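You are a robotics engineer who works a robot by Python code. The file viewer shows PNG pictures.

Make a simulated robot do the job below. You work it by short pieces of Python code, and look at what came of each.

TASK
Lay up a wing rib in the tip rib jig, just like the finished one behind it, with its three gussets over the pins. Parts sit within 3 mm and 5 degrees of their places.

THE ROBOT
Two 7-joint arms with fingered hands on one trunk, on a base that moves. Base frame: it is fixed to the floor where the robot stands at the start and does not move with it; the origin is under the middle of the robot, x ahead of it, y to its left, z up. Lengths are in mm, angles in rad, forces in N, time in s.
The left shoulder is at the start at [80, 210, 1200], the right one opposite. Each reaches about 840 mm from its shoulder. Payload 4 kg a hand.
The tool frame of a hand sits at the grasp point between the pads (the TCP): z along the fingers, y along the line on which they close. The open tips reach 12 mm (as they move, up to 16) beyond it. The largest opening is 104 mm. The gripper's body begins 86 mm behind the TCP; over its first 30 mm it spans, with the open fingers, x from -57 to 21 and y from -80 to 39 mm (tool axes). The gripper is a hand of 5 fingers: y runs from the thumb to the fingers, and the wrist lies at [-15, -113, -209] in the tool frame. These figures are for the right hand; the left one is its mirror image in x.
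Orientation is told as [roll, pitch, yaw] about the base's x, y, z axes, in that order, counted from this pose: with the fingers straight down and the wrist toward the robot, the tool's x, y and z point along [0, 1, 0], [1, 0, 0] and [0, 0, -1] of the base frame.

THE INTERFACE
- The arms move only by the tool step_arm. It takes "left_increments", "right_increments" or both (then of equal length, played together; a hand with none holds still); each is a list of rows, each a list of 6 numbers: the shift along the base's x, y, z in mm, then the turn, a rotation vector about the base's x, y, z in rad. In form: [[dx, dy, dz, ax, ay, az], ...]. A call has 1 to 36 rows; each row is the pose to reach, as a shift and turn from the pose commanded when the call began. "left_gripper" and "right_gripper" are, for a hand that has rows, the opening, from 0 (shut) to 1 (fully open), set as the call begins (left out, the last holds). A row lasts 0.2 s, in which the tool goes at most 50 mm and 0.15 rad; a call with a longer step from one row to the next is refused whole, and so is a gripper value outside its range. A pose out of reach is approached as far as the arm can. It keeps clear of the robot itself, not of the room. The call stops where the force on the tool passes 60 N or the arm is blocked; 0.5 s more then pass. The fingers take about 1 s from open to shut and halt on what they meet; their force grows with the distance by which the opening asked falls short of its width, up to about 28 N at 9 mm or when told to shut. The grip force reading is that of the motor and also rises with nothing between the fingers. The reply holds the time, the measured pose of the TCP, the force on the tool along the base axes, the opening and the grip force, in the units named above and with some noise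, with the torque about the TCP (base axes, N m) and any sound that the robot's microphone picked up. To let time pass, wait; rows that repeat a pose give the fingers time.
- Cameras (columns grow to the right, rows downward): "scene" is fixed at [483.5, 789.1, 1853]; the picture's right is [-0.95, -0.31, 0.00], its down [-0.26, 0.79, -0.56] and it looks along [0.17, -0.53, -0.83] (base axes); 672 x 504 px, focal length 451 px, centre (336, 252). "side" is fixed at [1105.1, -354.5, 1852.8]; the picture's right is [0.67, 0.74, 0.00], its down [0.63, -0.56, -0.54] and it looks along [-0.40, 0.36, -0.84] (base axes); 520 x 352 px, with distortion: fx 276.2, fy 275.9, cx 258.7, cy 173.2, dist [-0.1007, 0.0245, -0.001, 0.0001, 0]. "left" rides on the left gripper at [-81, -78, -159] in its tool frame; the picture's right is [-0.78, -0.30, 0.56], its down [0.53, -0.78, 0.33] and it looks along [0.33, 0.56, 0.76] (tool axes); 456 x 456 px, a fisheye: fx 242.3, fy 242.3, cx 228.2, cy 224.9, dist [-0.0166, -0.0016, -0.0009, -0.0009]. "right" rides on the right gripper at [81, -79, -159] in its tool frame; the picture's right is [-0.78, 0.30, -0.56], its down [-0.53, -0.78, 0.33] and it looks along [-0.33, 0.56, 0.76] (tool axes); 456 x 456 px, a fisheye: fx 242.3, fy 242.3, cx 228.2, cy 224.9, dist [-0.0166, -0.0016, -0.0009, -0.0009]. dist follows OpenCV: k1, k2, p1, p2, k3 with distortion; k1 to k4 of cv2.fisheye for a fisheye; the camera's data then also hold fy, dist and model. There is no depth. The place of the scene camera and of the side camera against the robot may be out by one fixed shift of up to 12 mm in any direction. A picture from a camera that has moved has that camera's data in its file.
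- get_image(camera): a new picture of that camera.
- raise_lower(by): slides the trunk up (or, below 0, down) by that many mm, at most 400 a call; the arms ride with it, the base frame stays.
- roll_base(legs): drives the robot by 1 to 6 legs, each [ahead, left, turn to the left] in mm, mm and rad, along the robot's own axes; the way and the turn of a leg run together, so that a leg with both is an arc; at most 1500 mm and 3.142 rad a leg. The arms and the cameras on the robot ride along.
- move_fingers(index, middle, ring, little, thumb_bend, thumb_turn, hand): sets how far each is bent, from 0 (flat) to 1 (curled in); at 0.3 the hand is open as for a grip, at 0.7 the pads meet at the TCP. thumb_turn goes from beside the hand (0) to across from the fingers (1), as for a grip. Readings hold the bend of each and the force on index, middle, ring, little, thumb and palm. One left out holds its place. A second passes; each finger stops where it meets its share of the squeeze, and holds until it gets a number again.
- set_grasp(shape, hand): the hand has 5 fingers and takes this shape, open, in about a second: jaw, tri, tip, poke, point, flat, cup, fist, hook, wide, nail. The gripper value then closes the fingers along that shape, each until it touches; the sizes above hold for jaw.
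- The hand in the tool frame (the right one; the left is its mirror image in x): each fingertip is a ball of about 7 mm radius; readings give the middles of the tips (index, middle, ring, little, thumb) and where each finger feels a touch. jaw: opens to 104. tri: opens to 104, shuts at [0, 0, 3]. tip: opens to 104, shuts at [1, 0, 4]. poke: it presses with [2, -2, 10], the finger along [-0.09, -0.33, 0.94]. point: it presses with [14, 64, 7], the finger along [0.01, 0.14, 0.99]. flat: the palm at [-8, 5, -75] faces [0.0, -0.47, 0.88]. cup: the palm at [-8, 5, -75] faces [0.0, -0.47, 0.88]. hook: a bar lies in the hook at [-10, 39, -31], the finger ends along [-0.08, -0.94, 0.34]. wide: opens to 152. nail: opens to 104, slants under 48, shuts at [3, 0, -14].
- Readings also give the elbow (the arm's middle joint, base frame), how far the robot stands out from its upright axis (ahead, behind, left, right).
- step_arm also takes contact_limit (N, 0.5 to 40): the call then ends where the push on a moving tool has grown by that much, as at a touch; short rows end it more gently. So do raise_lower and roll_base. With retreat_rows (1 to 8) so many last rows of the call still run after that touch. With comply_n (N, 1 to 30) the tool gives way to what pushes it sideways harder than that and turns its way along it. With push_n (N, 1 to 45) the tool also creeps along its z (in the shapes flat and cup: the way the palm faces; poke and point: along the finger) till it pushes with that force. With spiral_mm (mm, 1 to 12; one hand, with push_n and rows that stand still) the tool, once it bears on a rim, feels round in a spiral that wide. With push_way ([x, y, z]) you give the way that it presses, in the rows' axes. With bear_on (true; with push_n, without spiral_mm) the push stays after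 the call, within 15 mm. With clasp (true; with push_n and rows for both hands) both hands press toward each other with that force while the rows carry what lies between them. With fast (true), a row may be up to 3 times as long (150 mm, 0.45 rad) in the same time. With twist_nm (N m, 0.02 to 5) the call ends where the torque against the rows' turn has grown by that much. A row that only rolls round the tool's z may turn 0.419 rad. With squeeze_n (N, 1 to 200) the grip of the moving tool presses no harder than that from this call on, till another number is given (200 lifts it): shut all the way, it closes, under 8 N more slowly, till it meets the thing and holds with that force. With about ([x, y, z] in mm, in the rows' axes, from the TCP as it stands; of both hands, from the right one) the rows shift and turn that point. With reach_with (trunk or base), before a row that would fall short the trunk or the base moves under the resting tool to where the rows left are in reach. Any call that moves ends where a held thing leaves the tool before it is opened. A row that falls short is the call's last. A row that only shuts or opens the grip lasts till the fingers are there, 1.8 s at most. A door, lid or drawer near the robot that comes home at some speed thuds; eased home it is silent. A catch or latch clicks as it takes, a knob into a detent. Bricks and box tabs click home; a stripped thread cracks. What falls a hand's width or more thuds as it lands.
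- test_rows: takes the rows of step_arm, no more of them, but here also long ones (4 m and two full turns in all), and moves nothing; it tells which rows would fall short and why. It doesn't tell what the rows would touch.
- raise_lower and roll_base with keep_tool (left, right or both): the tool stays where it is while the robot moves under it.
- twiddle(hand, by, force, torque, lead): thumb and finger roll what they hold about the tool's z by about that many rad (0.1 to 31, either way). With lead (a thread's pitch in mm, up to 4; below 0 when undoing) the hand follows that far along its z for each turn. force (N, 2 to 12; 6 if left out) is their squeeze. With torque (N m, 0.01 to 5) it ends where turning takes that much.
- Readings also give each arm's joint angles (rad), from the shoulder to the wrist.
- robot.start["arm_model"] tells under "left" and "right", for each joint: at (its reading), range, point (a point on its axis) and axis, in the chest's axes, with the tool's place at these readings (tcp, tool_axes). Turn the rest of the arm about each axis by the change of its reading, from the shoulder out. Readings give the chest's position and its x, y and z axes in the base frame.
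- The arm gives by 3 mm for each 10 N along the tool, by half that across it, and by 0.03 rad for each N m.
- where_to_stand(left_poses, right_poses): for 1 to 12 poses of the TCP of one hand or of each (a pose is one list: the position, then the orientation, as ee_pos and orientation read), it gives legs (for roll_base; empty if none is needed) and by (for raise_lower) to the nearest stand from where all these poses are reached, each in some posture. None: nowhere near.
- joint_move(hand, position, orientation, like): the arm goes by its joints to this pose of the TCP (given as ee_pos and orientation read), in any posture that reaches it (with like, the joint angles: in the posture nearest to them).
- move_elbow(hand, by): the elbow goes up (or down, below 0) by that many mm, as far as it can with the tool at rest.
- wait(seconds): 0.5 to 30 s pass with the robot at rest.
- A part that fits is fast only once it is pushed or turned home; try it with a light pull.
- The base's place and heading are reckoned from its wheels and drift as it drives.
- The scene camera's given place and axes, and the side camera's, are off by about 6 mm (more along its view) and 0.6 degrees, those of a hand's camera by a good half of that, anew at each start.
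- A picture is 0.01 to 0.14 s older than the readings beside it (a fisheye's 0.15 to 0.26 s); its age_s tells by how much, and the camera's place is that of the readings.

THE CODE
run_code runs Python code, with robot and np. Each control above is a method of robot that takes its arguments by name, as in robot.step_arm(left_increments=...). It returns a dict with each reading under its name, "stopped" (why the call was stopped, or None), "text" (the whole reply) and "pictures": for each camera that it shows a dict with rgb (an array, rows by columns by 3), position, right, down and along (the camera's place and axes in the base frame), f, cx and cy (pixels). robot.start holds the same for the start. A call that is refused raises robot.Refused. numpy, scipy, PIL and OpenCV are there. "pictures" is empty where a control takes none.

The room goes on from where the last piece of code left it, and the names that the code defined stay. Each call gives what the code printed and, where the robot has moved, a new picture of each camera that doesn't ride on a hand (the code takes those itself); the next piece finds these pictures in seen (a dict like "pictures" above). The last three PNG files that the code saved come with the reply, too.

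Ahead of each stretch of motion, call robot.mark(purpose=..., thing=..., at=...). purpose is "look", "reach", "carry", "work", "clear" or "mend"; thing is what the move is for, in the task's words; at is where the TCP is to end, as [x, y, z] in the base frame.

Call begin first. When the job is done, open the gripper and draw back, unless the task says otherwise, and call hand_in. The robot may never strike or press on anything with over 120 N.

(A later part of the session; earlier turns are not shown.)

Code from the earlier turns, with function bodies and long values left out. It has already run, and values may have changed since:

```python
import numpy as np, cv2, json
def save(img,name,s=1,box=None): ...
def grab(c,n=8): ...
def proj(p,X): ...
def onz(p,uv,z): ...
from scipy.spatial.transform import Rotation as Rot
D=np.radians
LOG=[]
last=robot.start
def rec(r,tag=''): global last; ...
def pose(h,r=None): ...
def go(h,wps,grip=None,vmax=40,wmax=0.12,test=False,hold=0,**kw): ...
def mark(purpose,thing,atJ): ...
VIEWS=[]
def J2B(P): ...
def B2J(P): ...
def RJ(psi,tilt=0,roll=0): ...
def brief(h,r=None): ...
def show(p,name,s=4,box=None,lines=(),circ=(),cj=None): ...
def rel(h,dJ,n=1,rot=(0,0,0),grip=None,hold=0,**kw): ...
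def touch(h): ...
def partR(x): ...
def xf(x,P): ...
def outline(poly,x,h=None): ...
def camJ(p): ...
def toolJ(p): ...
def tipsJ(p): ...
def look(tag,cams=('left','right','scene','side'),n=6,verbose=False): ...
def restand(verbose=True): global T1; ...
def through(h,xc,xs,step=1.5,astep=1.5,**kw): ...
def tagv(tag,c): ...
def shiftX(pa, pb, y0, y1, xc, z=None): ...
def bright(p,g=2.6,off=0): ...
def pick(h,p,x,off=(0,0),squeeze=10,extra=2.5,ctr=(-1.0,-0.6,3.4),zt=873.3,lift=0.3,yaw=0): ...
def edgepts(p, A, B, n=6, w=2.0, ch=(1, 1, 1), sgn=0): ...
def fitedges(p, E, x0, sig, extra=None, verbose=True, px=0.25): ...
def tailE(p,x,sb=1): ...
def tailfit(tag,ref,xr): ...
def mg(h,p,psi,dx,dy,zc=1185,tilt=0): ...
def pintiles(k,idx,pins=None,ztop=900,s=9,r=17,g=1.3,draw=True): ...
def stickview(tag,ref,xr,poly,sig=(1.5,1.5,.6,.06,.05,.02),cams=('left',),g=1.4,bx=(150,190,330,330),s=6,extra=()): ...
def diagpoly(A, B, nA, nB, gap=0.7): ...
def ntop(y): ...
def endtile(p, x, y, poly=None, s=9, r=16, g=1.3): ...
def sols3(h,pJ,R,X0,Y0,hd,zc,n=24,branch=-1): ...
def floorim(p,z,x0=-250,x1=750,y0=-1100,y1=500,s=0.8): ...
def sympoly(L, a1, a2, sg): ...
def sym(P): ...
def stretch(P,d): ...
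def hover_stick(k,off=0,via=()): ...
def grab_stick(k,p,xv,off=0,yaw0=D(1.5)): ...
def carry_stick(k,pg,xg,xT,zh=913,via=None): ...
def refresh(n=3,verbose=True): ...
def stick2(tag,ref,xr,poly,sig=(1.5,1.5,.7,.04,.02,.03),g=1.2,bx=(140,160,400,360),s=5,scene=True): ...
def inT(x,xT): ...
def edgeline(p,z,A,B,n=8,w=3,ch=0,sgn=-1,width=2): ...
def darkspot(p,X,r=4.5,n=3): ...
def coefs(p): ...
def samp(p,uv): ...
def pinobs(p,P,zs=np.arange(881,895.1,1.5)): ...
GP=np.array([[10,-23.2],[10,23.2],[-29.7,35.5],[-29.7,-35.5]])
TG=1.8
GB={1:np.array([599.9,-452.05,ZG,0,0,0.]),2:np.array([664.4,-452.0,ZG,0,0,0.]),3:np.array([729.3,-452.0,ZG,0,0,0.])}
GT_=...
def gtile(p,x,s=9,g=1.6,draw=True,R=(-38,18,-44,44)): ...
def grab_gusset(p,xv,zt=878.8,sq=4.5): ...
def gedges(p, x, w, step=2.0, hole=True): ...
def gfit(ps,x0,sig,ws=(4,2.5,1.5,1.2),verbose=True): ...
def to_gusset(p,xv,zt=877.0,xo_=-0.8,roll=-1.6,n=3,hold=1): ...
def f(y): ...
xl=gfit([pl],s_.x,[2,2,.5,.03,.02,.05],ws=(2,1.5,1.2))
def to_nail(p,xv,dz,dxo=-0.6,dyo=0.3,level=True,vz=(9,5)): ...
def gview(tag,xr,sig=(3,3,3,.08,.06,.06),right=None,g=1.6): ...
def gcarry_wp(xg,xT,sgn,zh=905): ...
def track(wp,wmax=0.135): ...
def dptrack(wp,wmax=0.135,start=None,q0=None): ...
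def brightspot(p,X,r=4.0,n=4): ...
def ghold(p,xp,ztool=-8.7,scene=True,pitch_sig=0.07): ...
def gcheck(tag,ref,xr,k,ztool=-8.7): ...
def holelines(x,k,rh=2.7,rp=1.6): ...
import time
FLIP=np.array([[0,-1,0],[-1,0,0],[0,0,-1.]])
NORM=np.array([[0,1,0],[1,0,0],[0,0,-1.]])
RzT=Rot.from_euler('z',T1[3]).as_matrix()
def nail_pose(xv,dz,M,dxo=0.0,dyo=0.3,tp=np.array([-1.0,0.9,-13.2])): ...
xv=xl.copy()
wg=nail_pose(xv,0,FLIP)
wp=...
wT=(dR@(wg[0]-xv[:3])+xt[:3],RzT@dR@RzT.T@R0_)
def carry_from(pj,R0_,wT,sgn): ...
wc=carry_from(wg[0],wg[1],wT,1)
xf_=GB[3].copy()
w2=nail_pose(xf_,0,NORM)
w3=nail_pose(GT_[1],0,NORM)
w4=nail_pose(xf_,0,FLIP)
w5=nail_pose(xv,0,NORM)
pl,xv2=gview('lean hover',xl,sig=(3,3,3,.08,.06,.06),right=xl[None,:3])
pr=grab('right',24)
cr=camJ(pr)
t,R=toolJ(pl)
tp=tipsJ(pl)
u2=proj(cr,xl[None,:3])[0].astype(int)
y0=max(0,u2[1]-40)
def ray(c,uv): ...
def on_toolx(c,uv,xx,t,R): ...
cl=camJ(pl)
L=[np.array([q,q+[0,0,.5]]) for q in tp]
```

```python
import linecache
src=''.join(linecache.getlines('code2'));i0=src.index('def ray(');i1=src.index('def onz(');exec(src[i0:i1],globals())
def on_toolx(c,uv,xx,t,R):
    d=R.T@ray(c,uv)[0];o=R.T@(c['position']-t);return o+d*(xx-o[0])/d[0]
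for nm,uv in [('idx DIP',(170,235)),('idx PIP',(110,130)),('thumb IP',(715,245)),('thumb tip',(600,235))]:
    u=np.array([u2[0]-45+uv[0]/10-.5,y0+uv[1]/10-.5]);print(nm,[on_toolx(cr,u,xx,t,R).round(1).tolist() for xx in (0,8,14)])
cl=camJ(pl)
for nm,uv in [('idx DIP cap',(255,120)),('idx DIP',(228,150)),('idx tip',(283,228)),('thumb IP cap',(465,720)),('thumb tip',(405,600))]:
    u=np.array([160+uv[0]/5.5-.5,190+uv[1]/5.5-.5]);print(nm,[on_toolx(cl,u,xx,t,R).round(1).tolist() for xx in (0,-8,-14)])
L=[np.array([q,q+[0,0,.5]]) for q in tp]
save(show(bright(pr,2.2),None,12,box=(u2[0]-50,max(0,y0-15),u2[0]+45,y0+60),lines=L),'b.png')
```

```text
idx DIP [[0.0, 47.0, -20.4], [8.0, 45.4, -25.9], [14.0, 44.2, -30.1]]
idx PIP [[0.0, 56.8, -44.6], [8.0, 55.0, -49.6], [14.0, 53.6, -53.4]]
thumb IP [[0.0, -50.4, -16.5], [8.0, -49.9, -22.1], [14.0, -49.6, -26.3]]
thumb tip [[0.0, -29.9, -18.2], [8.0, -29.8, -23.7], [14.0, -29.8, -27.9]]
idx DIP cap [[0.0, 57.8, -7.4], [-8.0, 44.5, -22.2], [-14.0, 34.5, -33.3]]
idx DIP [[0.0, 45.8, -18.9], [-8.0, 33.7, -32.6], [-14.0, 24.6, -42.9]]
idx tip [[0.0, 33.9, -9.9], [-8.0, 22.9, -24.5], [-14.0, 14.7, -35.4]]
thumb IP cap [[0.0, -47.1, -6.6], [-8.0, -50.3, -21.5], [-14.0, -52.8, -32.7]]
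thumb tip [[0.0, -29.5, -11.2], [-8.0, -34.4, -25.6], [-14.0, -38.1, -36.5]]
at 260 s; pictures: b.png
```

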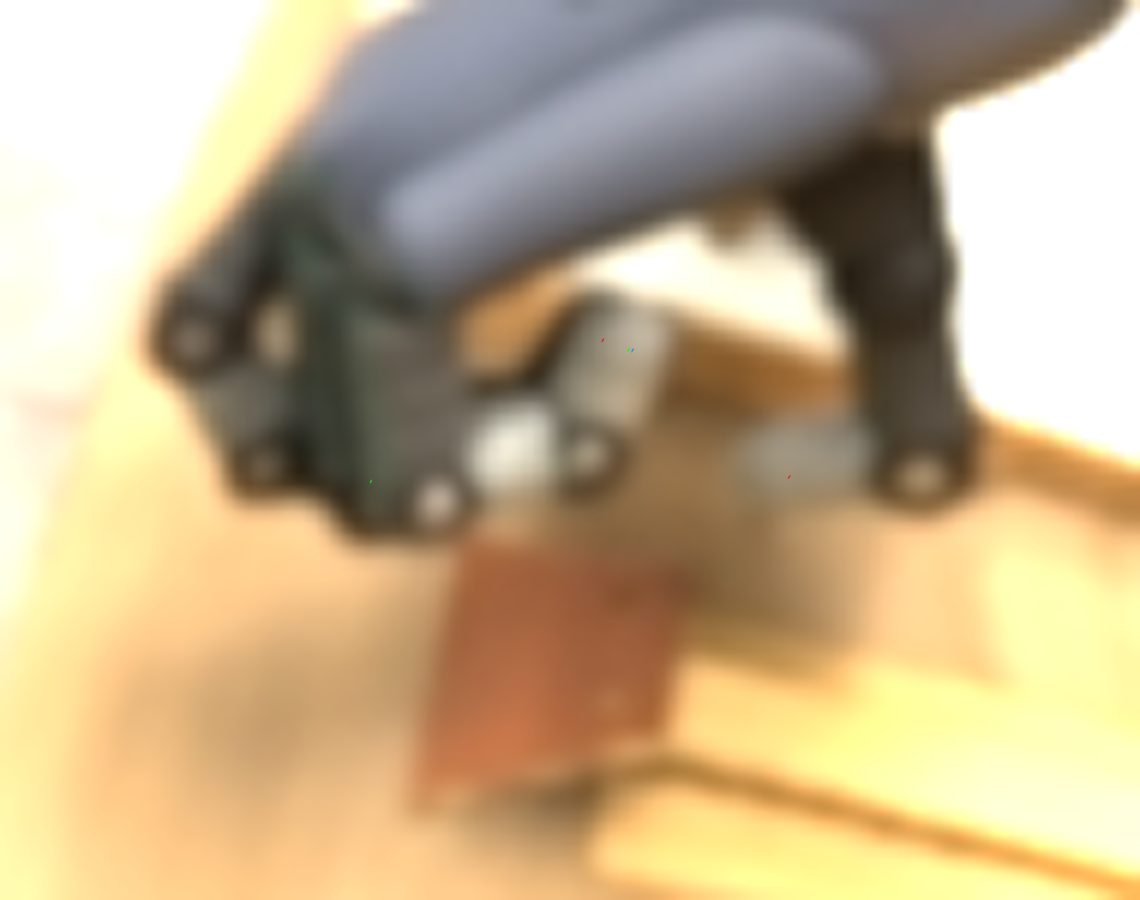

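```python
def to_nail2(p,xv,dz,M,vz=(10,6),extra_roll=0):
    t,R=toolJ(p);Rt=partR(xv)@M@Rot.from_euler('x',D(extra_roll)).as_matrix();tp=np.array(p['read']['left_fingertips'])[[0,4]].mean(0)+[-0.3,1.6,1.3]
    tt=xf(xv,[[-9.85,0,-TG+7.3+dz]])[0]-Rt@tp;d=tt-t;rv=Rot.from_matrix(Rt@R.T).as_rotvec();print(t.round(1),d.round(1),np.degrees(rv).round(1))
    p0,R0_=pose('left');pj=B2J(p0);Rn=Rot.from_rotvec(RzT@rv).as_matrix()@R0_;up=partR(xv)[:,2]
    go('left',[(pj+d+up*0.4*abs(d@up),Rn,vz[0]),(pj+d,Rn,vz[1])],hold=1);brief('left')
xv=xv2.copy();c=camJ(pl);rr=xv[:3]-c['position'];rr/=np.linalg.norm(rr);xv[:3]+=rr*1.2;xv[5]=D(-17.8);xv[4]=0
to_nail2(pl,xv,4.0,FLIP);time.sleep(0.3)
pl,xv3=gview('lean low',xv,sig=(2,2,1.5,.05,.04,.04),right=xl[None,:3]);print(tipsJ(pl)[[0,4]].round(1))
```

```text
[ 537.8 -449.5  895.2] [  8.4   1.7 -29.2] [ 0.1  0.3 -0.3]
left t 261.3 J [ 543.7 -443.4  867.5] ori [  -0.11   17.99 -180.23] F [-0.3, 0.2, -0.1] open 48.4 grip 0.1 stop None
   q [-0.147, 1.515, -1.845, 1.194, 1.946, -1.382, -1.881] elbowJ [ 537. -172. 1182.] chest [246.5, -321.6, 1195.3]
   tips [[-1.2, 31.2, -14.5], [9.2, -3.2, -46.3], [24.8, -8.3, -54.5], [36.1, -8.4, -61.8], [-0.8, -31.4, -14.5]] ff [0.0, 0.0, 0.0, 0.1, 0.0, 0.0]
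left lean low pegs 9 pts 55 mad 0.12 [-0.44  0.82 -0.54] [ 0.2  0.8 -0.7] 0.15
tool [ 544.97 -445.91  867.7 ]
gusset [ 552.85 -445.56  872.26] [ -0.86   0.48 -17.66] +- [0.3  0.55 1.19] [0.81 1.21 1.35] [49] mad 0.19
tips in gusset [[-40.2, 0.3, 12.4], [22.4, 0.8, 12.7]] intool [-0.38 -8.91 -1.92]
[[ 510.8 -444.6  871.9]
 [ 570.4 -445.2  891.2]]
at 261 s; pictures: scene, side, a.png, b.png
```

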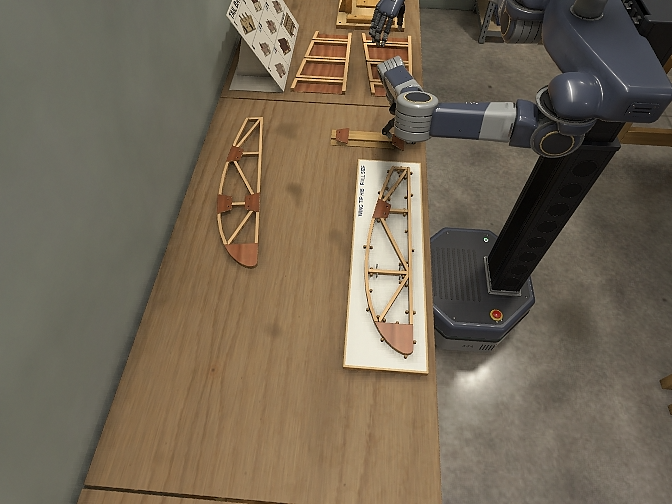

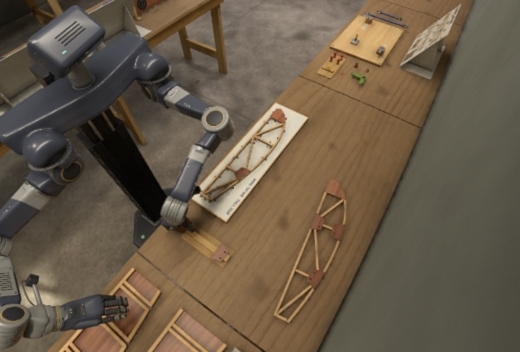

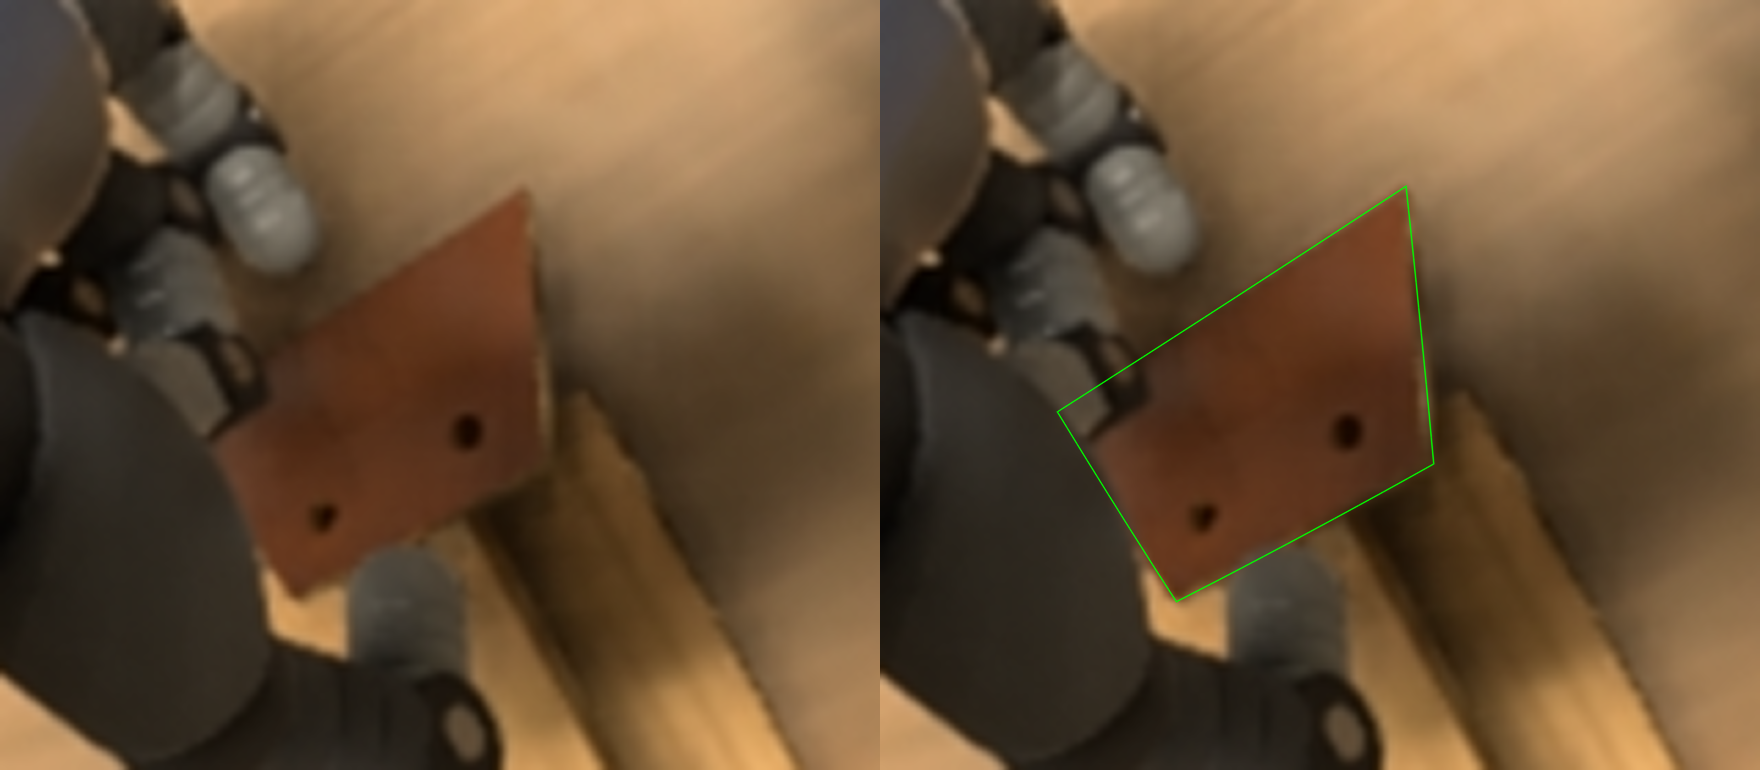

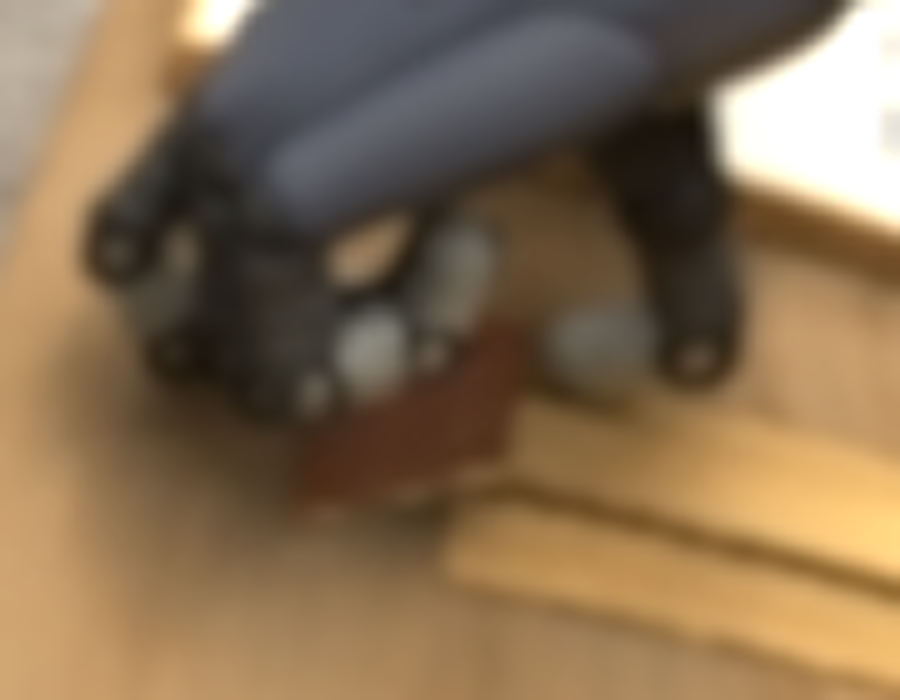

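```python
Rg=partR(xv3);d=Rg@[1.2,-0.4,-2.5]
rel('left',d,n=2,rot=Rg@[0,D(0.8),D(-0.3)]);brief('left')
for i in range(3):
    rel('left',(0,0,0),n=3,push_n=3);brief('left');print(touch('left'))
    if max(last['left_finger_forces'])>1.5 if 'left_finger_forces' in last else False: break
    break
print([k for k in last.keys() if k.startswith('left')])
```

```text
left t 262.1 J [ 544.5 -445.8  864.8] ori [  -0.46   16.9  -180.86] F [-0.3, 0.4, 0.5] open 48.4 grip 0.0 stop None
   q [-0.161, 1.503, -1.841, 1.155, 1.957, -1.407, -1.909] elbowJ [ 538. -176. 1183.] chest [246.6, -321.9, 1195.3]
   tips [[-1.2, 31.2, -14.5], [9.2, -3.2, -46.3], [24.8, -8.3, -54.5], [36.1, -8.4, -61.8], [-0.8, -31.4, -14.5]] ff [0.0, 0.0, 0.0, 0.0, 0.0, 0.1]
left t 263.2 J [ 546.4 -444.6  863.9] ori [  -0.4    16.67 -180.81] F [-1.7, 0.3, 3.6] open 48.2 grip 0.1 stop None
   q [-0.162, 1.496, -1.84, 1.147, 1.955, -1.408, -1.916] elbowJ [ 535. -174. 1177.] chest [246.0, -321.7, 1195.3]
   tips [[-0.5, 31.0, -15.1], [9.2, -3.2, -46.3], [24.8, -8.3, -54.5], [36.1, -8.4, -61.8], [-0.8, -31.4, -14.5]] ff [3.7, 0.1, 0.1, 0.1, 0.0, 0.1]
['left_mean force: [0.0, -0.03, 1.75]', 'left_ft_torque: [-0.04, 0.13, 0.0]', 'left_touch: [[-4.4, 36.4, -8.0], -, -, -, -]'] []
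None
['left_ee_pos', 'left_orientation', 'left_wrist_force', 'left_mean force', 'left_ft_torque', 'left_opening', 'left_grasp_force', 'left_shape', 'left_bend', 'left_finger forces', 'left_fingertips', 'left_touch', 'left_joint angles', 'left_elbow', "left joints allow a turn about the tool's z of"]
at 263 s; pictures: scene, side
```

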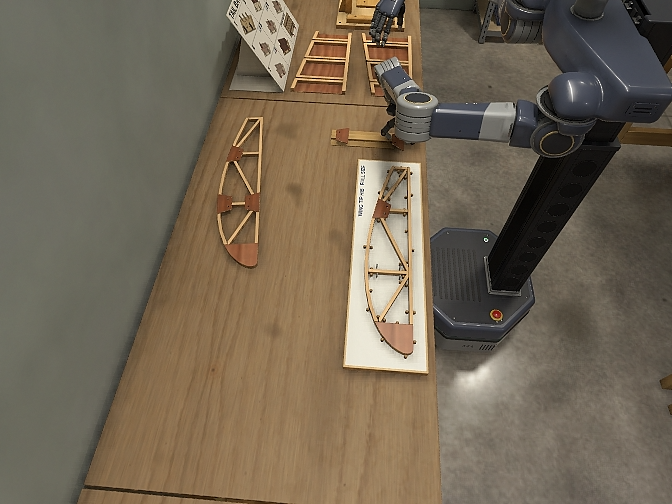

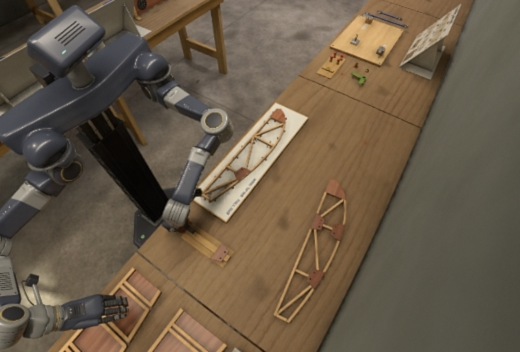

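```python
pl,xv4=gview('lean touch',xv3,sig=(2,2,1.5,.05,.04,.04),right=xl[None,:3]);print(tipsJ(pl)[[0,4]].round(1))
cands=[k for k,v in globals().items() if isinstance(v,dict) and len(v)>20 and all(isinstance(q,str) for q in v) and k not in ('last','r')]
print(cands)
cands=[(k,len(v)) for k,v in globals().items() if isinstance(v,list) and len(v)>20]
print(cands)
```

```text
left lean touch pegs 8 pts 57 mad 0.13 [-0.57  1.85 -0.54] [-0.6  0.7 -1.7] 0.18
tool [ 548.05 -446.69  862.73]
gusset [ 553.02 -445.73  872.27] [ -0.81   0.95 -17.17] +- [0.26 0.53 1.2 ] [0.74 1.57 1.25] [43] mad 0.11
tips in gusset [[-38.4, -0.8, 7.7], [24.0, -0.1, 6.6]] intool [-1.08 -7.49 -7.7 ]
[[ 514.  -445.9  868.3]
 [ 574.  -446.3  885.7]]
['__builtins__', 'pa', 'pb', 'p_', 'L1', 'p', 'L2', 'p2', 'pl', 'pp', 'pg', 'pl2', 'pl3', 'pl4', 'pl5', 'pl6', 'ph', 'pl1', 'pv', 'p4', 'pd', 'rd', 'pg2']
[('res', 72), ('o', 29), ('out', 48), ('LOG', 129), ('VIEWS', 137), ('LV', 39), ('cands', 23)]
at 263 s; pictures: a.png, b.png
```

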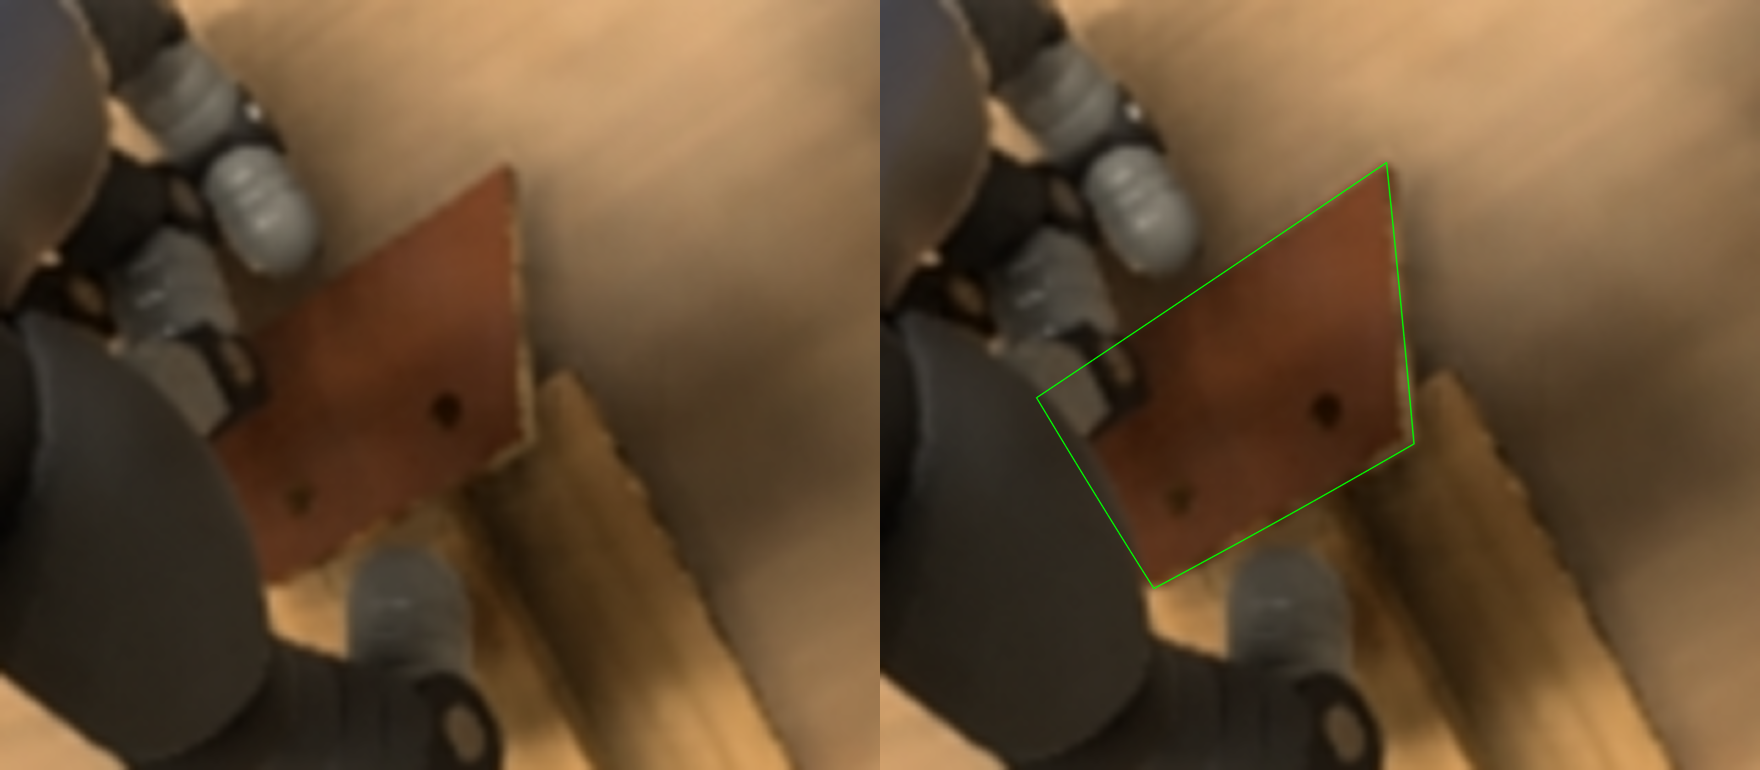

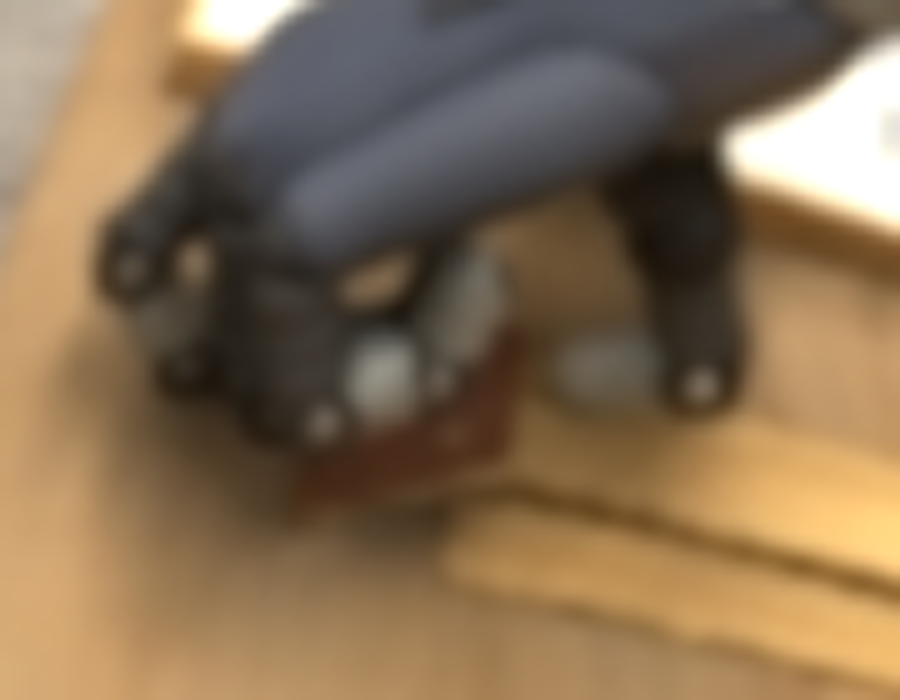

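```python
for tag,r in LOG[-30:]:
    if r.get('left_shape')=='nail' or 'nail' in str(r.get('left_shape')):
        print(round(r.get('time',0),1),B2J(np.array(r['left_ee_pos'])).round(1),np.degrees(r['left_orientation']).round(1),r['left_opening'],np.array(r['left_fingertips'])[[0,4]].tolist(),np.array(r['left_finger forces'])[[0,4]],r.get('left_touch'),r.get('left_bend'))
```

```text
0 [ 601.3 -447.2  917.9] [ -0.1  -0.3 -73.4] 92.3 [[0.3, 57.1, 2.4], [-0.7, -60.7, 2.2]] [0.1 0. ] None [0.32, 0.93, 0.95, 0.96, 0.33, 0.98]
0 [ 653.7 -453.6  903.6] [ 0.2  0.5 14.8] 48.1 [[-1.4, 31.1, -13.9], [-1.1, -30.8, -14.0]] [0.1 0.1] None [0.61, 0.93, 0.95, 0.96, 0.39, 1.0]
0 [ 654.5 -449.   870.2] [ 0.3  0.  14.8] 48.1 [[-1.4, 31.1, -13.9], [-1.1, -30.8, -14.0]] [0. 0.] None [0.61, 0.93, 0.95, 0.96, 0.39, 1.0]
0 [ 654.1 -448.5  865.9] [ 0.3  0.  14.8] 48.1 [[-1.4, 31.1, -13.9], [-1.1, -30.8, -14.0]] [0.  0.3] [None, None, None, None, [3.1, -26.5, -6.1]] [0.61, 0.93, 0.95, 0.96, 0.39, 1.0]
0 [ 654.  -448.8  865.6] [ 0.3  0.  14.8] 45.2 [[-1.4, 31.1, -13.9], [0.0, -30.5, -13.7]] [0.2 3.3] [None, None, None, None, [2.4, -25.5, -5.6]] [0.61, 0.93, 0.95, 0.96, 0.39, 1.0]
0 [ 654.  -449.   865.5] [-0.2  0.6 14.7] 45.2 [[-0.4, 30.5, -13.9], [0.0, -30.5, -13.7]] [1.2 2.3] [[-4.1, 26.6, -7.6], None, None, None, [3.0, -26.3, -6.4]] [0.61, 0.93, 0.95, 0.96, 0.39, 1.0]
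0 [ 654.2 -448.1  864.3] [-0.2  0.6 14.7] 38.0 [[-1.8, 23.8, -14.5], [-0.7, -27.0, -14.4]] [1.2 0.2] [[-5.0, 20.3, -6.7], None, None, None, None] [0.69, 0.93, 0.95, 0.96, 0.44, 1.0]
0 [ 653.8 -448.1  864.2] [-0.1  0.5 14.8] 35.2 [[-1.8, 23.8, -14.5], [-2.1, -26.9, -14.5]] [5.5 5.1] [[0.4, 20.1, -8.9], None, None, None, [1.8, -19.7, -8.3]] [0.69, 0.99, 1.0, 1.0, 0.47, 1.0]
0 [ 656.1 -449.1  878.1] [-0.3  0.6 14.7] 35.3 [[-1.8, 23.8, -14.5], [-2.1, -26.9, -14.5]] [4.6 4.4] [[1.3, 20.1, -7.2], None, None, None, [2.0, -20.1, -7.9]] [0.68, 1.0, 1.0, 1.0, 0.47, 1.0]
0 [ 585.6 -147.5  896.6] [  -2.1    0.1 -176.9] 35.3 [[-1.8, 23.8, -14.5], [-2.1, -26.9, -14.5]] [4.3 4.1] [[1.7, 20.3, -7.7], None, None, None, [2.4, -19.7, -8.4]] [0.68, 1.0, 1.0, 1.0, 0.47, 1.0]
0 [ 587.1 -142.9  893.3] [  -7.6    0.3 -176. ] 35.3 [[-1.8, 23.8, -14.5], [-2.1, -26.9, -14.5]] [4.3 4.2] [[2.0, 20.3, -8.4], None, None, None, [1.5, -20.2, -8.0]] [0.68, 1.0, 1.0, 1.0, 0.47, 1.0]
0 [ 588.1 -142.   888.2] [  -8.3    1.3 -176.9] 35.2 [[-1.8, 23.8, -14.5], [-2.1, -26.9, -14.5]] [4.2 4.7] [[2.5, 19.5, -7.4], None, None, None, [2.2, -20.3, -7.7]] [0.68, 1.0, 1.0, 1.0, 0.47, 1.0]
0 [ 588.1 -142.   888.3] [  -8.3    1.3 -176.9] 35.2 [[-1.8, 23.8, -14.5], [-2.1, -26.9, -14.5]] [4.1 4.8] [[1.9, 20.4, -8.4], None, None, None, [2.4, -19.4, -7.8]] [0.68, 1.0, 1.0, 1.0, 0.47, 1.0]
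0 [ 587.1 -143.   884.4] [ -10.4    0.8 -176.9] 35.3 [[-1.8, 23.8, -14.5], [-2.1, -26.9, -14.5]] [4.8 4.2] [[1.4, 19.9, -9.4], None, None, None, [1.9, -19.7, -8.6]] [0.69, 1.0, 1.0, 1.0, 0.48, 1.0]
0 [ 586.9 -143.1  884.1] [ -10.3    0.2 -176.9] 48.3 [[-1.2, 31.2, -14.5], [-0.8, -31.4, -14.5]] [0.1 0. ] None [0.6, 0.93, 0.95, 0.97, 0.39, 1.0]
0 [ 583.5 -150.   925.5] [  -0.2    0.  -175.2] 48.4 [[-1.2, 31.2, -14.5], [-0.8, -31.4, -14.5]] [0. 0.] None [0.6, 0.93, 0.95, 0.96, 0.39, 1.0]
0 [ 534.7 -447.1  896. ] [   0.1   18.2 -165.6] 48.4 [[-1.2, 31.2, -14.5], [-0.8, -31.4, -14.5]] [0.  0.1] None [0.6, 0.93, 0.95, 0.96, 0.39, 1.0]
0 [ 543.7 -443.4  867.5] [  -0.1   18.  -165.5] 48.4 [[-1.2, 31.2, -14.5], [-0.8, -31.4, -14.5]] [0. 0.] None [0.6, 0.93, 0.95, 0.96, 0.39, 1.0]
0 [ 544.5 -445.8  864.8] [  -0.5   16.9 -166.1] 48.4 [[-1.2, 31.2, -14.5], [-0.8, -31.4, -14.5]] [0. 0.] None [0.6, 0.93, 0.95, 0.96, 0.39, 1.0]
0 [ 546.4 -444.6  863.9] [  -0.4   16.7 -166. ] 48.2 [[-0.5, 31.0, -15.1], [-0.8, -31.4, -14.5]] [3.7 0. ] [[-4.4, 36.4, -8.0], None, None, None, None] [0.61, 0.93, 0.95, 0.96, 0.39, 1.0]
at 263 s; pictures: none, as the robot has not moved
```

```python
T_=[];F_=[]
for i in range(40):
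    r=robot.get_image(camera='side')
    if r.get('left_touch') and r['left_touch'][0] is not None: T_.append(r['left_touch'][0]);F_.append(r['left_wrist_force'])
T_=np.array(T_);print(len(T_),T_.mean(0).round(2),T_.std(0).round(2),np.mean(F_,0).round(2),r['left_fingertips'][0],r['left_finger forces'])
for v in VIEWS[-22:]:
    p=v[1] if isinstance(v,tuple) else v
    try:
        rd=p['read']
        if rd.get('left_touch'): print(p.get('tag'),np.array(rd['left_fingertips'])[[0,4]].tolist(),rd['left_touch'])
    except Exception as e: print(e);break
```

```text
code184:5: RuntimeWarning: Mean of empty slice.
  T_=np.array(T_);print(len(T_),T_.mean(0).round(2),T_.std(0).round(2),np.mean(F_,0).round(2),r['left_fingertips'][0],r['left_finger forces'])
numpy/_core/_methods.py:222: RuntimeWarning: Degrees of freedom <= 0 for slice
  ret = _var(a, axis=axis, dtype=dtype, out=out, ddof=ddof,
numpy/_core/_methods.py:180: RuntimeWarning: invalid value encountered in divide
  arrmean = um.true_divide(arrmean, div, out=arrmean,
numpy/_core/_methods.py:214: RuntimeWarning: invalid value encountered in scalar divide
  ret = ret.dtype.type(ret / rcount)
Traceback (most recent call last):
  File "code184", line 5, in <module>
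    T_=np.array(T_);print(len(T_),T_.mean(0).round(2),T_.std(0).round(2),np.mean(F_,0).round(2),r['left_fingertips'][0],r['left_finger forces'])
                                                                                                ~^^^^^^^^^^^^^^^^^^^
KeyError: 'left_fingertips'
at 263 s; pictures: none, as the robot has not moved
```

```python
print([k for k in r.keys()]);print(r['text'][:600])
r=rec(robot.wait(seconds=0.5));brief('left');print(touch('left'))
```

```text
['stopped', 'text', 'taken', 'pictures']
taken
left t 263.7 J [ 546.3 -444.5  864.2] ori [  -0.52   16.62 -180.81] F [-0.2, 0.8, 6.3] open 48.1 grip 0.1 stop None
   q [-0.162, 1.496, -1.84, 1.145, 1.957, -1.41, -1.918] elbowJ [ 535. -174. 1177.] chest [246.0, -321.7, 1195.3]
   tips [[-1.1, 30.5, -14.0], [9.2, -3.2, -46.3], [24.8, -8.3, -54.5], [36.1, -8.4, -61.8], [-0.8, -31.4, -14.5]] ff [5.7, 0.1, 0.0, 0.0, 0.0, 0.0]
['left_mean force: [-0.58, -0.07, 4.01]', 'left_ft_torque: [-0.02, 0.24, 0.0]', 'left_touch: [[-3.7, 35.9, -8.3], -, -, -, -]'] []
None
at 264 s; pictures: scene, side
```

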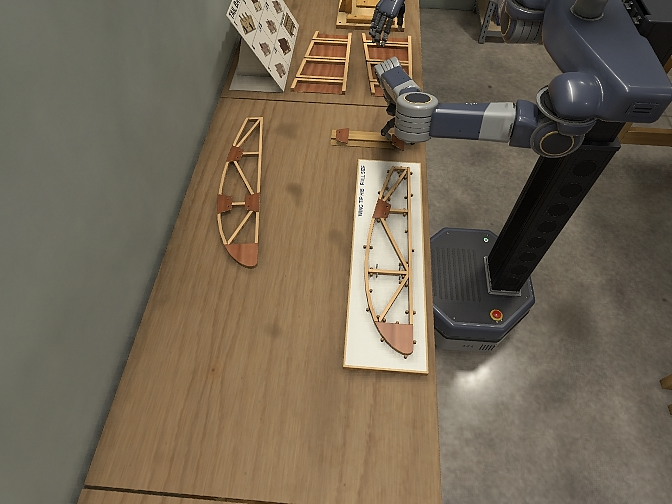

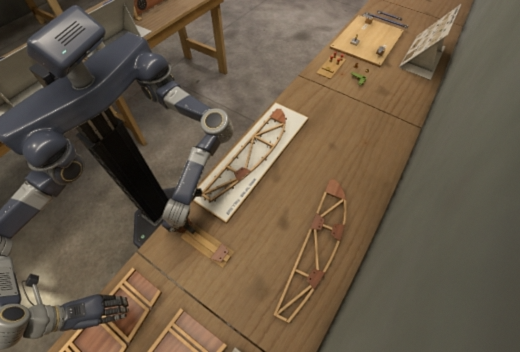

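```python
PP=np.array([-14,64,7.])
kin=B2J(pose('left')[0])-toolJ(pl)[0];print('kin-cam',kin.round(1))
cpt=xf(xv4,[[1,0,0]])[0];print(cpt.round(1))
def pt_pose(c,psi,lean):
    R=RJ(psi,0,lean);return np.asarray(c)-RzT.T@R@PP+kin,R
for psi in (-180,-165,-150):
  for lean in (-4,4):
    a=pt_pose(cpt,psi,lean);b=pt_pose(cpt+[42,-5,0],psi,lean)
    fd=RzT.T@a[1]@np.array([0,.14,.99])
    s1=sols3('left',a[0],a[1],160,-360,0,1198);s2=sols3('left',b[0],b[1],160,-360,0,1198)
    print(psi,lean,a[0].round(0),fd.round(2),None if s1 is None else (s1[0].round(2),round(s1[2],2)),None if s2 is None else round(s2[2],2))
xq=np.array([595,-451,873.4,0,0,0.]);w=nail_pose(xq,0,FLIP);print(w[0],sols3('left',w[0],w[1],160,-360,0,1198))
```

```text
kin-cam [-1.7  2.2  1.4]
[ 554.  -445.7  872.6]
-180 -4 [ 617. -458.  877.] [-0.21 -0.   -0.98] None None
-180 4 [ 616. -458.  885.] [-0.07 -0.   -1.  ] (array([-0.44,  1.5 , -2.13,  0.36,  2.46, -1.74, -2.41]), np.float64(0.27)) None
-165 -4 [ 618. -440.  877.] [-0.2  -0.05 -0.98] (array([-0.35,  1.41, -1.94,  0.28,  2.43, -1.78, -2.27]), np.float64(0.23)) None
-165 4 [ 617. -441.  885.] [-0.07 -0.02 -1.  ] (array([-0.25,  1.51, -1.98,  0.59,  2.38, -1.59, -2.13]), np.float64(0.41)) None
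-150 -4 [ 615. -424.  877.] [-0.18 -0.1  -0.98] (array([-0.1 ,  1.42, -1.83,  0.64,  2.36, -1.55, -1.97]), np.float64(0.45)) 0.1
-150 4 [ 614. -424.  885.] [-0.06 -0.04 -1.  ] (array([-0.06,  1.48, -1.82,  0.82,  2.24, -1.46, -1.84]), np.float64(0.55)) 0.41
[ 586.05 -451.7   865.7 ] (array([-0.392,  1.481, -2.153,  0.482,  2.517, -1.693, -2.378]), array([ 520.619, -251.014, 1182.954]), np.float64(0.31431651265510663))
at 264 s; pictures: none, as the robot has not moved
```

```python
cl=camJ(pl)
for nm,uv,z in [('base corner',(570,375),863.5),('rail edge',(465,510),871.6),('rail edge2',(585,750),871.6)]:
    print(nm,onz(cl,[[160+uv[0]/5.5-.5,190+uv[1]/5.5-.5]],z).round(1))
for psi in (-145,-135,-125):
    lean=-2
    a=pt_pose(cpt,psi,lean);b=pt_pose(cpt+[46,-5,0],psi,lean)
    s1=sols3('left',a[0],a[1],160,-360,0,1198);s2=sols3('left',b[0],b[1],160,-360,0,1198)
    print(psi,lean,a[0].round(0),None if s1 is None else (s1[0].round(2),round(s1[2],2)),None if s2 is None else (s2[0].round(2),round(s2[2],2)))
xq=np.array([599,-451,873.4,0,0,0.]);w=nail_pose(xq,0,FLIP);print(w[0],sols3('left',w[0],w[1],160,-360,0,1198))
w=nail_pose(xq,30,FLIP);print(w[0],sols3('left',w[0],w[1],160,-360,0,1198),sols3('left',w[0],w[1],160,-360,0,1170))
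```

```text
base corner [[ 555.9 -417.3  863.5]]
rail edge [[ 565.6 -437.6  871.6]]
rail edge2 [[ 603.3 -439.   871.6]]
-145 -2 [ 613. -418.  879.] (array([-0.02,  1.46, -1.86,  0.78,  2.37, -1.44, -1.87]), np.float64(0.49)) (array([-0.2 ,  1.36, -1.54,  0.37,  2.09, -1.66, -1.99]), np.float64(0.33))
-135 -2 [ 608. -408.  879.] (array([ 0.12,  1.37, -1.69,  0.96,  2.17, -1.36, -1.64]), np.float64(0.64)) (array([-0.02,  1.37, -1.63,  0.64,  2.17, -1.49, -1.78]), np.float64(0.52))
-125 -2 [ 601. -399.  879.] (array([ 0.23,  1.39, -1.74,  1.13,  2.18, -1.2 , -1.48]), np.float64(0.69)) (array([ 0.12,  1.39, -1.7 ,  0.85,  2.21, -1.31, -1.6 ]), np.float64(0.65))
[ 590.05 -451.7   865.7 ] (array([-0.403,  1.472, -2.148,  0.445,  2.51 , -1.711, -2.391]), array([ 519.382, -253.986, 1180.022]), np.float64(0.2962423400152594))
[ 590.05 -451.7   895.7 ] (array([-0.379,  1.543, -2.156,  0.509,  2.543, -1.729, -2.357]), array([ 522.221, -247.584, 1201.523]), np.float64(0.2779652210836887)) (array([-0.364,  1.605, -2.159,  0.549,  2.571, -1.754, -2.33 ]), array([ 522.918, -243.065, 1192.082]), np.float64(0.2530237895543819))
at 264 s; pictures: none, as the robot has not moved
```

```python
a=pt_pose(cpt+[0,0,22],-140,-2);p0,R0_=pose('left');pj=B2J(p0)
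Rm=(Rot.from_rotvec(0.1*Rot.from_matrix(a[1]@R0_.T).as_rotvec())*Rot.from_matrix(R0_)).as_matrix()
mark('mend','gusset',pt_pose(cpt+[42,-5,1],-140,-2)[0])
go('left',[(pj+[-1,0,20],Rm,12),(a[0],a[1],30)]);brief('left')
r=rec(robot.set_grasp(shape='point',hand='left'));brief('left');time.sleep(0.3)
pl=look('point hover',cams=('left',),n=16,verbose=True)['left'];xv5=gfit([pl],xv4,(2,2,1.5,.05,.04,.04));print(toolJ(pl)[0].round(1),tipsJ(pl).round(1))
tp=tipsJ(pl)[0]
save(np.hstack([show(bright(pl,1.5),None,5,box=(150,130,310,290)),show(bright(pl,1.5),None,5,box=(150,130,310,290),lines=outline(GP,xv5,TG)[:1]+[np.array([tp,[*tp[:2],872]])])]),'a.png')
```

```text
left t 266.0 J [ 610.8 -413.6  897.6] ori [   0.17   -1.78 -139.67] F [0.0, -0.6, 0.1] open 48.5 grip 0.0 stop None
   q [0.068, 1.422, -1.686, 0.927, 2.203, -1.422, -1.686] elbowJ [ 534. -109. 1158.] chest [245.5, -319.9, 1198.4]
   tips [[-1.0, 31.0, -13.9], [9.2, -3.2, -46.3], [24.8, -8.3, -54.5], [36.1, -8.4, -61.8], [-0.8, -31.4, -14.5]] ff [0.1, 0.0, 0.0, 0.0, 0.0, 0.0]
left t 267.6 J [ 610.5 -413.9  897.6] ori [   0.29   -1.66 -139.78] F [0.2, 0.2, 1.0] open 0.2 grip 0.1 stop None
   q [0.068, 1.422, -1.686, 0.929, 2.201, -1.422, -1.686] elbowJ [ 534. -109. 1158.] chest [245.5, -319.9, 1198.4]
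   tips [[-14.0, 65.3, -1.5], [10.2, -8.9, -53.9], [25.2, -10.6, -57.9], [37.8, -11.4, -63.2], [-19.1, 33.5, -26.8]] ff [0.0, 0.0, 0.1, 0.0, 0.0, 0.1]
left point hover pegs 8 pts 67 mad 0.09 [-0.48  1.47  0.48] [-0.6 -0.5 -0.2] 0.13
gusset [ 552.97 -445.49  872.16] [ -1.6    0.85 -17.87] +- [0.7  0.96 1.3 ] [1.19 1.98 1.19] [45] mad 0.1
[ 613.  -415.   896.6] [[ 554.3 -446.7  899.8]
 [ 627.4 -415.9  950.2]
 [ 638.5 -426.1  954.3]
 [ 647.4 -435.1  959.6]
 [ 575.6 -421.6  924.2]]
at 268 s; pictures: scene, side, a.png
```

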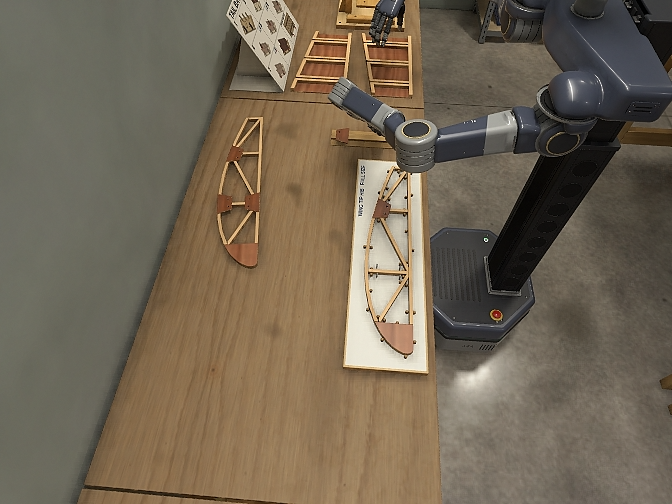

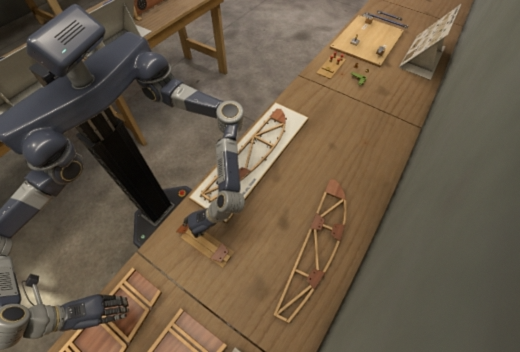

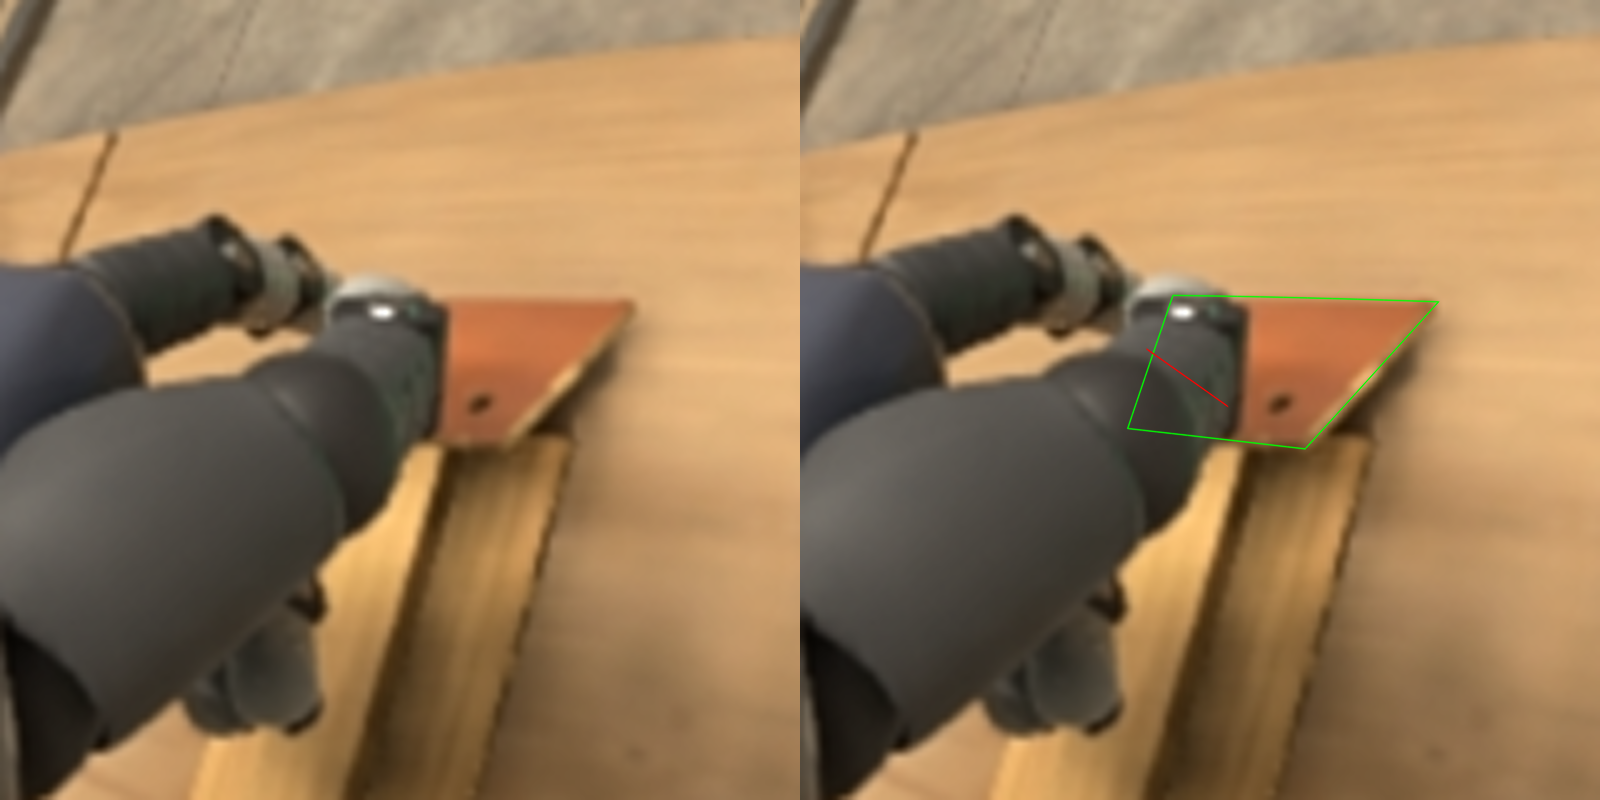

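```python
rel('left',(-1.8,0,-15),n=2);
rel('left',(0,0,-8),n=5,contact_limit=1.5);brief('left');print(touch('left'));time.sleep(0.3)
pl=look('point touch',cams=('left',),n=16,verbose=True)['left'];print(tipsJ(pl)[0].round(1))
pr=grab('right',16);u2=proj(camJ(pr),xl[None,:3])[0].astype(int);y0=max(0,u2[1]-40)
save(np.hstack([show(bright(pl,1.5),None,5,box=(150,130,310,270)),show(bright(pr,1.4),None,10,box=(u2[0]-35,y0,u2[0]+55,y0+70))]),'a.png')
```

```text
left t 269.8 J [ 609.  -413.6  878.5] ori [   0.29   -1.66 -139.9 ] F [-0.7, 0.1, 1.5] open 0.2 grip 0.0 stop stopped in row 5 (left hand): the force on the tool changed by as much as was asked; the commanded pose now lies on the row's line, as far along as the tool got
   q [0.061, 1.391, -1.71, 0.909, 2.199, -1.396, -1.717] elbowJ [ 531. -108. 1151.] chest [246.1, -320.1, 1200.0]
   tips [[-14.0, 63.3, -0.2], [10.2, -6.3, -56.9], [24.7, -8.5, -63.0], [36.4, -10.2, -67.2], [-18.2, 31.5, -26.9]] ff [0.7, 0.1, 0.0, 0.0, 0.0, 0.0]
['left_ft_torque: [-0.06, 0.05, 0.02]', 'left_touch: [[-13.6, 62.2, 5.4], -, -, -, -]'] []
None
left point touch pegs 8 pts 67 mad 0.18 [0.01 1.21 0.53] [-1.5 -0.7 -2.2] 0.17
[ 553.8 -444.8  880.2]
at 270 s; pictures: scene, side, a.png
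```

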